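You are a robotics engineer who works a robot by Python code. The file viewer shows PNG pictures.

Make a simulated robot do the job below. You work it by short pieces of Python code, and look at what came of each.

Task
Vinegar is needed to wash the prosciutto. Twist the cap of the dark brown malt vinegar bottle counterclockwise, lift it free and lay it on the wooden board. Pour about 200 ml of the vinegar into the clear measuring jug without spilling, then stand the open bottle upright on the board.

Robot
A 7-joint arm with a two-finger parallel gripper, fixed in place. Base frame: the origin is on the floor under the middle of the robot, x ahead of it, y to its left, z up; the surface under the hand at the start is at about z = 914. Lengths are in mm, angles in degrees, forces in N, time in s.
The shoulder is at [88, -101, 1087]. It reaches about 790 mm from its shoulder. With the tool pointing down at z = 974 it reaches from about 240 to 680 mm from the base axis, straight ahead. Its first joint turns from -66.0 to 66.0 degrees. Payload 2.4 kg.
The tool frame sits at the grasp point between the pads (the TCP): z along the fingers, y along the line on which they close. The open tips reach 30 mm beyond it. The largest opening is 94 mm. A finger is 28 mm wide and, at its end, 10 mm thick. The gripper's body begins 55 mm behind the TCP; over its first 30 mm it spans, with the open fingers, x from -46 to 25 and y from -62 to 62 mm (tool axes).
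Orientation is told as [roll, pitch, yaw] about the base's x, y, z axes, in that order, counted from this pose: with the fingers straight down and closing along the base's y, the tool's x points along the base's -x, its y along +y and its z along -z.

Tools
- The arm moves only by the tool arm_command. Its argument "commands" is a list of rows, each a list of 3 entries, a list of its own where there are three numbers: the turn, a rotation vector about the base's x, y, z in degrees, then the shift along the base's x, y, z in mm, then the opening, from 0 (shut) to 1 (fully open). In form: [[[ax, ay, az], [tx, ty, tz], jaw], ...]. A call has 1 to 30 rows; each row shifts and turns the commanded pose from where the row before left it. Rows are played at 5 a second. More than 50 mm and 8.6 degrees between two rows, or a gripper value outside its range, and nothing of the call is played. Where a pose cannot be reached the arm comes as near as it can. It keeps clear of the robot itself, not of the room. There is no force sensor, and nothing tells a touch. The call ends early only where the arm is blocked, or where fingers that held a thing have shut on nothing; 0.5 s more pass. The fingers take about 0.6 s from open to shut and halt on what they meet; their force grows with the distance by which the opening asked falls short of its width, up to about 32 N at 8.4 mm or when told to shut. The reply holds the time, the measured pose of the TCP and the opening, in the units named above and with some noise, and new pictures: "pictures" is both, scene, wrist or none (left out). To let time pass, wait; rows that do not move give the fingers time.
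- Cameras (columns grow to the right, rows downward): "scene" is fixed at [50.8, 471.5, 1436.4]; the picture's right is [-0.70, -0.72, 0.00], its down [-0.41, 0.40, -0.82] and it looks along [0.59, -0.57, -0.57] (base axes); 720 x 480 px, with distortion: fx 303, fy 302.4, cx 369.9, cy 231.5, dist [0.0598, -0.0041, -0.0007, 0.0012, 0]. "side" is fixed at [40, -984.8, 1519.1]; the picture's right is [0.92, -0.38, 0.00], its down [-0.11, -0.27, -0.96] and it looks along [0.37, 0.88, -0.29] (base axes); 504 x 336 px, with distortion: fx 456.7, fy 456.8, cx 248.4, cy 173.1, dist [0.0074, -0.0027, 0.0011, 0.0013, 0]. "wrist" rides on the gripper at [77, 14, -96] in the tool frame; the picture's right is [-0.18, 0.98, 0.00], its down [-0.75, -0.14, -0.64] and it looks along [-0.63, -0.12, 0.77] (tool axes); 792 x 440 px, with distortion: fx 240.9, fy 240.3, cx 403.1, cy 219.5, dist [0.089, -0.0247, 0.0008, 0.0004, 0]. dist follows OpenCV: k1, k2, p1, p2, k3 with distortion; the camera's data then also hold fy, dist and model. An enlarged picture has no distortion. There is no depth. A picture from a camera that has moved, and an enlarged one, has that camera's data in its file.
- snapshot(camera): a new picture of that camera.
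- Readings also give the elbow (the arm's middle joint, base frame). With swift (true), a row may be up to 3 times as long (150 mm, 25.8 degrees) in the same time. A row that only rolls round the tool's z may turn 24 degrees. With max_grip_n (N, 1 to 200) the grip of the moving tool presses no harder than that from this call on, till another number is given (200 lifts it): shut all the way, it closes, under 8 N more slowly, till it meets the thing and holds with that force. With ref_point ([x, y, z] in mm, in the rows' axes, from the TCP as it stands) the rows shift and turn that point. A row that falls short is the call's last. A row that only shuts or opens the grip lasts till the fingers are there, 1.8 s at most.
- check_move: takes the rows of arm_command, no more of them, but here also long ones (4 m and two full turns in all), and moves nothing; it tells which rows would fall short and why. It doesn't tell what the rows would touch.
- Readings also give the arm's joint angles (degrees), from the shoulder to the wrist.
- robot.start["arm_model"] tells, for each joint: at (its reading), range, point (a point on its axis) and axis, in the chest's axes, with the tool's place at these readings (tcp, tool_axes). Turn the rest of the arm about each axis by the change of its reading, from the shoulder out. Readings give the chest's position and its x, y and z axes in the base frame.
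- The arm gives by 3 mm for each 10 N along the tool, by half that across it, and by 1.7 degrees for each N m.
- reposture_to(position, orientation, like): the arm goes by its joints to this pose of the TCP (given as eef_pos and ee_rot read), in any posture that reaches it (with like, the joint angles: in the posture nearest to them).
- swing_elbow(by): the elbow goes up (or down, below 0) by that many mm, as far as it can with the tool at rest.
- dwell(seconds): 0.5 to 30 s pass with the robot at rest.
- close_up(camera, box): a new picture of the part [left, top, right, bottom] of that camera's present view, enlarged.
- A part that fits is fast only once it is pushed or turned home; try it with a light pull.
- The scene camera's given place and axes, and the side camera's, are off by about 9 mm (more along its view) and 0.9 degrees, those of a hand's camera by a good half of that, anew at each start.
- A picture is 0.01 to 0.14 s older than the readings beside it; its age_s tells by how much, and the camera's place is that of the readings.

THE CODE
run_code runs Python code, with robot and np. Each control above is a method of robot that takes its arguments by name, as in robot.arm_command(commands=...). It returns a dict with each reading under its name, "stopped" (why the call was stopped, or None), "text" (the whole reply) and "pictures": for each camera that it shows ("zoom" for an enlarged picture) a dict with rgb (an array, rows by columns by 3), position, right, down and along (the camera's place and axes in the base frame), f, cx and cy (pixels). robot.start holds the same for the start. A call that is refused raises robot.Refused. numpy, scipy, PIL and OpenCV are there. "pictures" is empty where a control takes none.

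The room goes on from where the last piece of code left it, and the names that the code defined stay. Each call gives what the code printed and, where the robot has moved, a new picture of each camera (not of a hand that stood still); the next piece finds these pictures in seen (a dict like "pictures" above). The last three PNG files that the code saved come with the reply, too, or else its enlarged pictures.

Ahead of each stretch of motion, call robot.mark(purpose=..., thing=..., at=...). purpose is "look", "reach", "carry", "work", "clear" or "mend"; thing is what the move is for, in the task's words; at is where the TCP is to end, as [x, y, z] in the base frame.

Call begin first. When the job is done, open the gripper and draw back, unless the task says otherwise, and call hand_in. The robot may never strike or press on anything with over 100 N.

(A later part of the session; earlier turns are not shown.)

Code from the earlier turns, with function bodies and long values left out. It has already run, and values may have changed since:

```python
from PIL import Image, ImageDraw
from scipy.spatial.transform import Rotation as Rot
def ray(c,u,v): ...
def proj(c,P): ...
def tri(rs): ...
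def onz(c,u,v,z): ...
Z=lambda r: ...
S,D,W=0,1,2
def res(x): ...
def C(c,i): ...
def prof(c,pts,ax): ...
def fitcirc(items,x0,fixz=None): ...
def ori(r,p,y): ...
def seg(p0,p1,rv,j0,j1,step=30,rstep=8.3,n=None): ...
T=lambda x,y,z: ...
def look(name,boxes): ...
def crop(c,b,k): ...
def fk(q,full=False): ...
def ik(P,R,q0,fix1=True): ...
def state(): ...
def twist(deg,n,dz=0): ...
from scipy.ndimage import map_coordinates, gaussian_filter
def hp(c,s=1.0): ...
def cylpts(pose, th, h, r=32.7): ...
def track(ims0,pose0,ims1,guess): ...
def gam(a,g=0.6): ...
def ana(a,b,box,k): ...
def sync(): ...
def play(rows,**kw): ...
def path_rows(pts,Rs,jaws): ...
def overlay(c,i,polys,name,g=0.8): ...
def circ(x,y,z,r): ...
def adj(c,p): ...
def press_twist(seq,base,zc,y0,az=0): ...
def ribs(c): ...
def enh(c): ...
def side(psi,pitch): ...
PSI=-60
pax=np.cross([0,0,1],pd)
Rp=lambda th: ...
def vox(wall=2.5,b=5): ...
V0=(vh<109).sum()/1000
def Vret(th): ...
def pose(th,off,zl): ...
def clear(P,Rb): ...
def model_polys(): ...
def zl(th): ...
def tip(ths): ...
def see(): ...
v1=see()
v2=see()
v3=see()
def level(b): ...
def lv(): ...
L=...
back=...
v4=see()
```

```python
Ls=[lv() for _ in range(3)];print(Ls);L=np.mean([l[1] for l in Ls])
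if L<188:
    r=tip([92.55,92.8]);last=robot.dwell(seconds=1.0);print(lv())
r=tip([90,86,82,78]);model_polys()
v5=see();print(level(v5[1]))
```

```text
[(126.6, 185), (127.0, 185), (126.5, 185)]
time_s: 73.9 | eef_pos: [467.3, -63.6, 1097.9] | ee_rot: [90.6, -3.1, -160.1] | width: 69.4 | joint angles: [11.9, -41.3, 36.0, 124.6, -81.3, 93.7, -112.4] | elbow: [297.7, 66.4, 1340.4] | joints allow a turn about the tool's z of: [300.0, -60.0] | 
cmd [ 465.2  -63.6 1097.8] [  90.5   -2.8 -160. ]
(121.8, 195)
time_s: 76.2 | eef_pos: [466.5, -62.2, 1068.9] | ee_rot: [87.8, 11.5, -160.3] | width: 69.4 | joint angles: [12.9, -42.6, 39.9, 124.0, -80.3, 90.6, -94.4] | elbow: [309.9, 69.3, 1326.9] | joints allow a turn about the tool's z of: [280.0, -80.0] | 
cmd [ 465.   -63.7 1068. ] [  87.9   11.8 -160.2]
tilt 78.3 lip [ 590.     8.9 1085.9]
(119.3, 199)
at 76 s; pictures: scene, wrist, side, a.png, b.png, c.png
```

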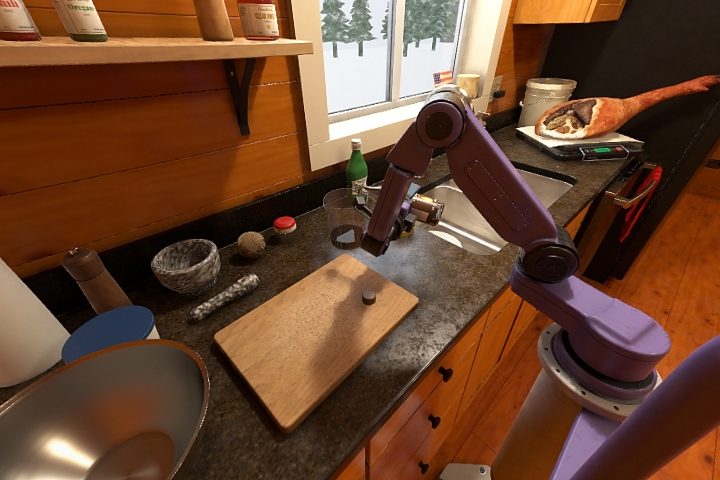

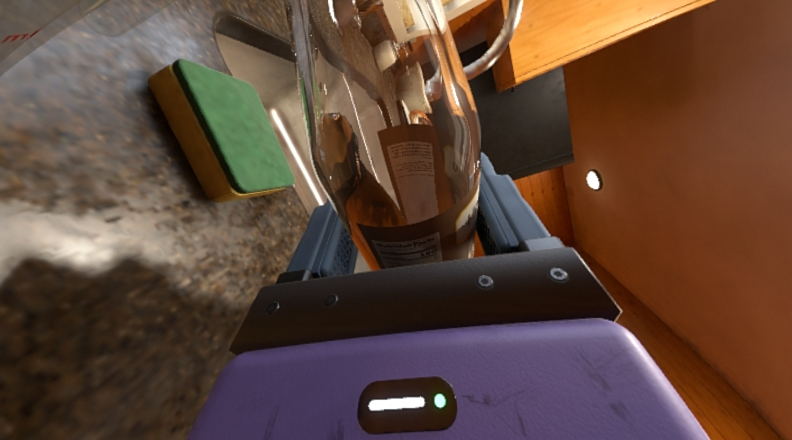

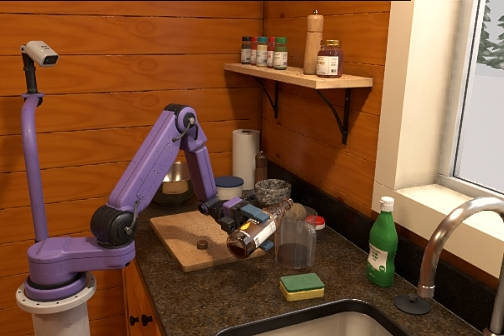

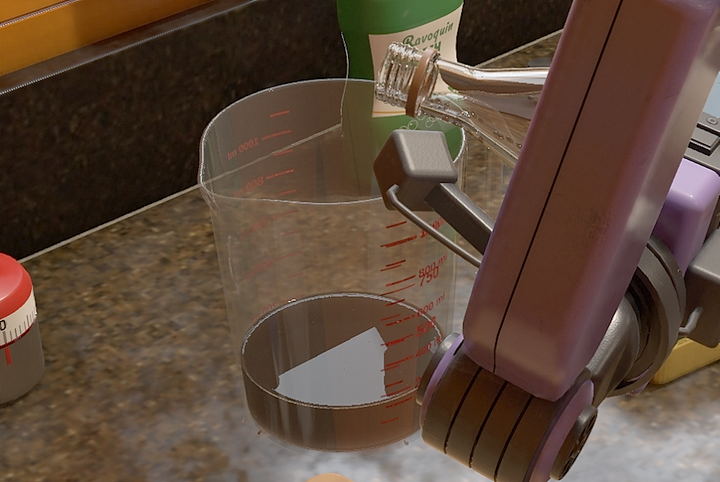

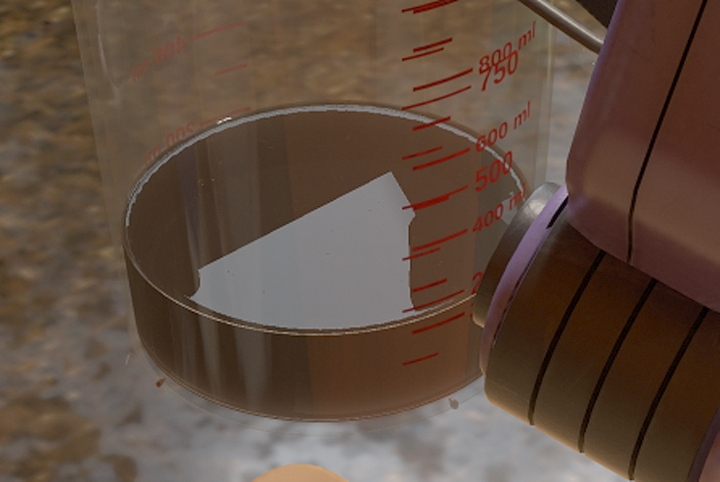

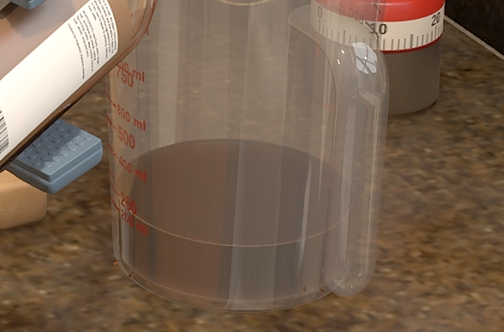

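```python
sp=robot.start['pictures']
print('bowl rim',fitcirc([(C(sp['scene'],S),[(209,385),(140,341),(190,350),(60,370),(0,408),(195,440)]),(C(sp['side'],D),[(133,172),(203,171),(168,161),(168,182)])],[380,600,1030,130]))
Q=np.array([465,135,1025.5])
ths=[72,64,56,48,40,32,24,16,9,3,0,0,0,0]
pts=[[464,-63,1066],[461,-61,1064],[458,-54,1063],[455,-40,1062],[454,-20,1062],[454,6,1062],[456,36,1061],[458,66,1060],[461,95,1057],[463,119,1051],[465,132,1042],[465,135,1033],[465,135,1028],Q]
for th,P in zip(ths,pts):print(th,clear(np.array(P,float),Rot.from_rotvec(pax*np.radians(th))))
rows=path_rows(pts,[Rp(t) for t in ths],[0]*len(ths))
ck=robot.check_move(commands=rows)['text'];print(ck)
if 'every row' in ck:
    robot.mark(purpose='carry',thing='open malt vinegar bottle, to the wooden board',at=list(map(float,Q)))
    r=play(rows);state();model_polys()
    u1=look('g',[('side',[185,160,275,265]),('scene',[290,190,400,310])])
```

```text
bowl rim (array([ 399.6,  602. , 1037.1,  130.6]), array([ 0.4,  0.4, -0.7, -1.8, -0. , -0. , -4.2, -2.4,  4.2,  4.1]))
72 (np.float64(23.9), 49.5, 1008)
64 (np.float64(34.2), 62.7, 997)
56 (np.float64(42.8), 77.8, 987)
48 (np.float64(48.3), 94.2, 979)
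40 (np.float64(51.3), 111.4, 974)
32 (np.float64(54.0), 129.8, 970)
24 (np.float64(57.9), 148.0, 967)
16 (np.float64(64.6), 166.8, 965)
9 (np.float64(73.6), 182.9, 963)
3 (np.float64(84.4), 195.6, 960)
0 (np.float64(90.8), 199.9, 952)
0 (np.float64(92.6), 198.5, 943)
0 (np.float64(92.5), 196.9, 938)
0 (np.float64(92.6), 196.1, 936)
every row is in reach
time_s: 80.1 | eef_pos: [466.9, 135.0, 1025.3] | ee_rot: [3.0, 79.9, 123.2] | width: 69.4 | joint angles: [1.2, -53.7, 49.9, 103.0, -65.6, 90.8, -25.4] | elbow: [281.6, 185.9, 1285.9] | joints allow a turn about the tool's z of: [220.0, -150.0] | 
cmd [ 465.   135.  1025.5] [  0.  80. 120.]
fk [ 466.9  134.8 1025.9] tilt(xy of tool z) fk [ 28.35 -48.76] read [ 28.34 -48.78] rot err [-0.19  0.5   0.25] pos err [ 1.9  0.  -0.2] dq [ 0.    0.21 -0.08 -0.08 -0.29 -0.2  -0.7 ]
tilt 0.53 lip [ 478.8  141.7 1168.2]
at 80 s; pictures: scene, wrist, side, 172_zoom.png, 173_zoom.png
```

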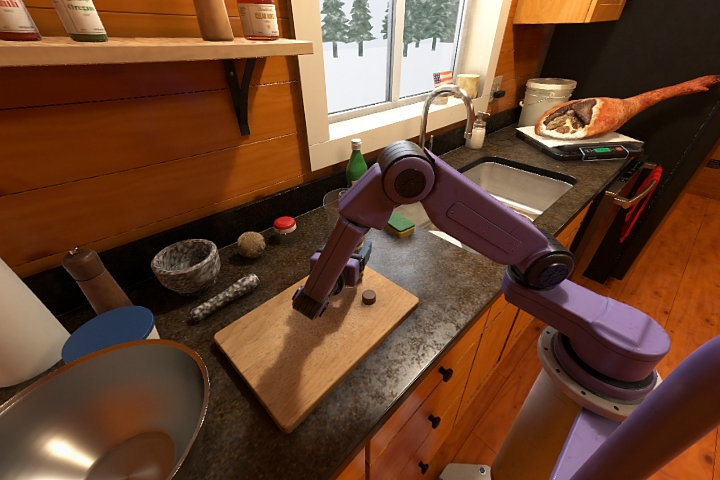

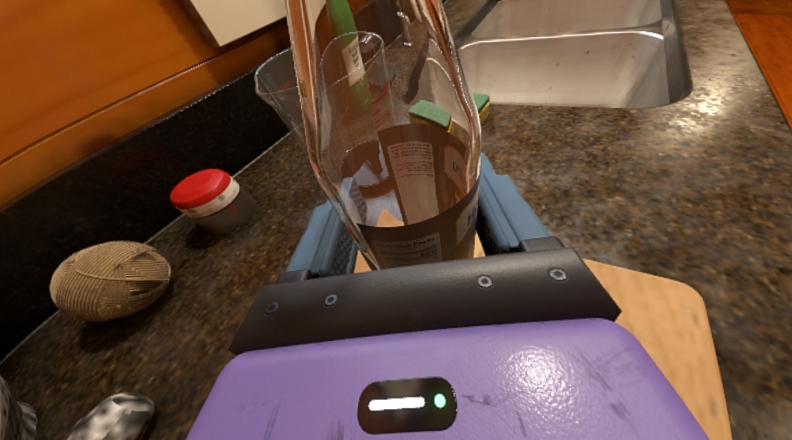

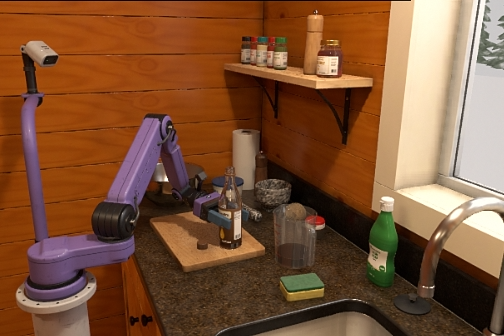

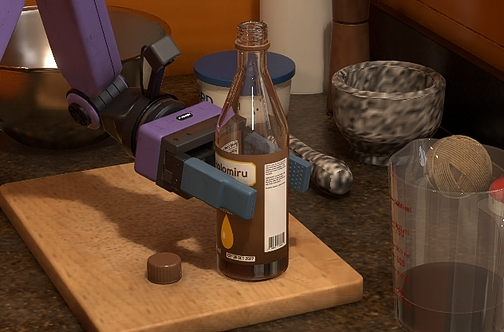

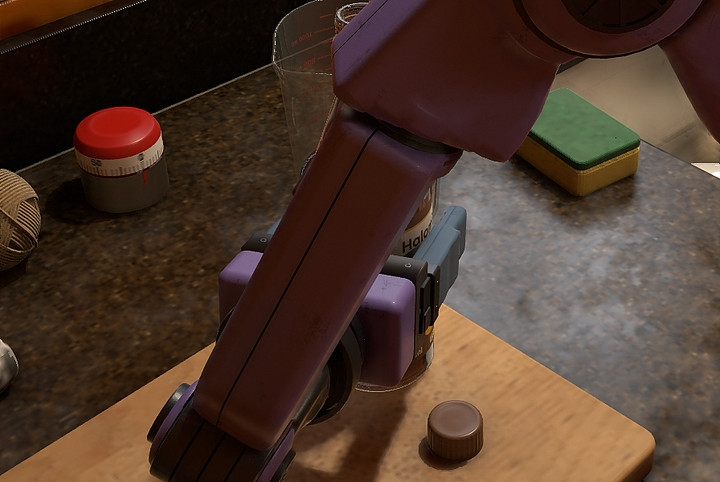

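```python
uh=np.array([np.cos(np.radians(PSI)),np.sin(np.radians(PSI)),0])
pts=[Q-uh*20+[0,0,5],Q-uh*52+[0,0,20],Q-uh*80+[0,0,45],Q-uh*100+[0,0,80],Q-uh*112+[0,0,115]]
Rs=[side(PSI,p) for p in (10,10,14,21,28)]
rows=[[[0,0,0],[0,0,0],1.0]]+path_rows(pts,Rs,[1]*5)
ck=robot.check_move(commands=rows)['text'];print(ck)
if 'every row' in ck:
    robot.mark(purpose='clear',thing='open malt vinegar bottle',at=list(map(float,pts[-1])))
    r=play(rows)
    a=Z(robot.close_up(camera='side',box=[150,155,345,305]));b=Z(robot.close_up(camera='side',box=[262,228,330,278]));c=Z(robot.close_up(camera='wrist',box=[270,20,560,260]))
    for x,n in ((a,'a.png'),(b,'b.png'),(c,'c.png')):Image.fromarray(gam(x['rgb'],0.75)).save(n)
```

```text
every row is in reach
time_s: 82.2 | eef_pos: [410.6, 230.6, 1137.8] | ee_rot: [0.9, 61.9, 121.0] | width: 93.5 | joint angles: [-8.8, -53.4, 30.2, 93.5, -48.8, 97.5, -45.6] | elbow: [211.7, 170.6, 1357.9] | joints allow a turn about the tool's z of: [220.0, -120.0] | 
cmd [ 409.   232.  1140.5] [  0.  62. 120.]
at 82 s; pictures: scene, wrist, side, a.png, b.png, c.png
```

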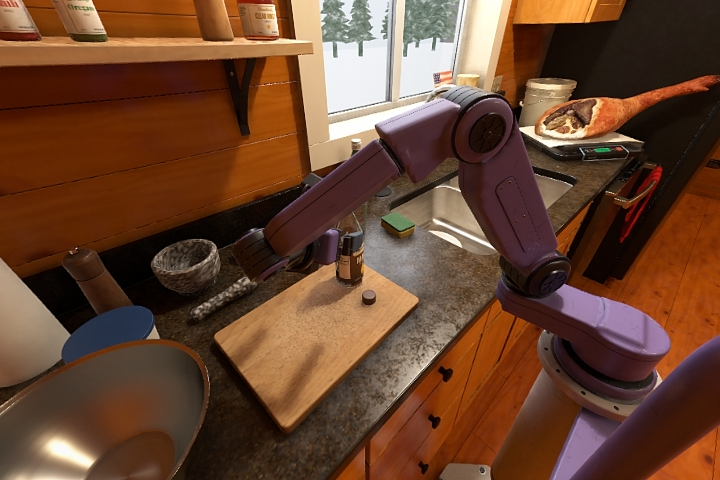

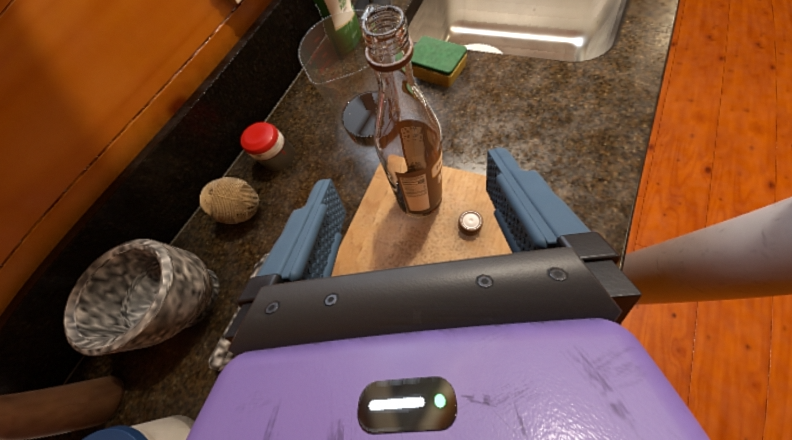

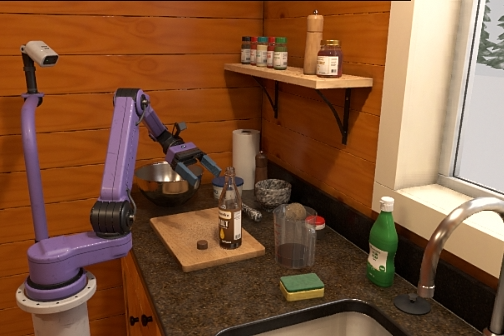

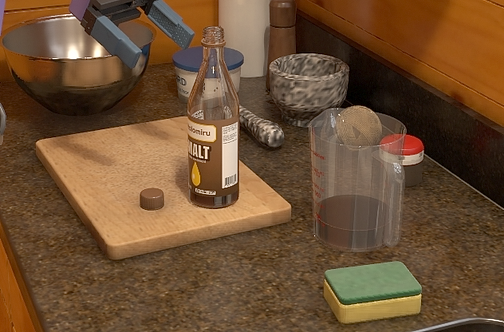

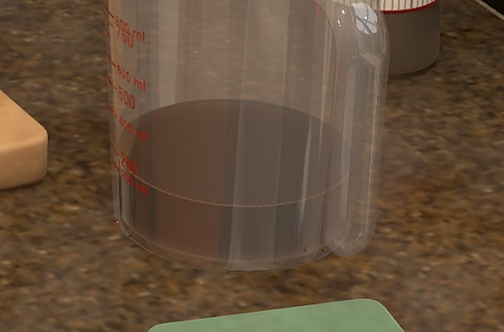

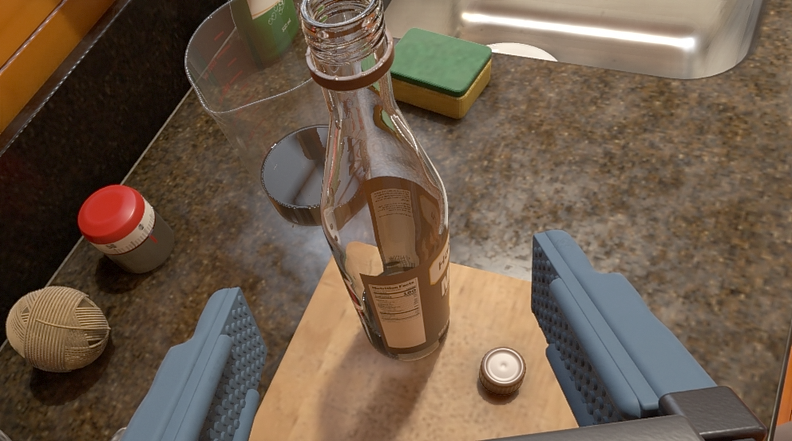

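Request:
hand_in()

```text
Handed in.
```

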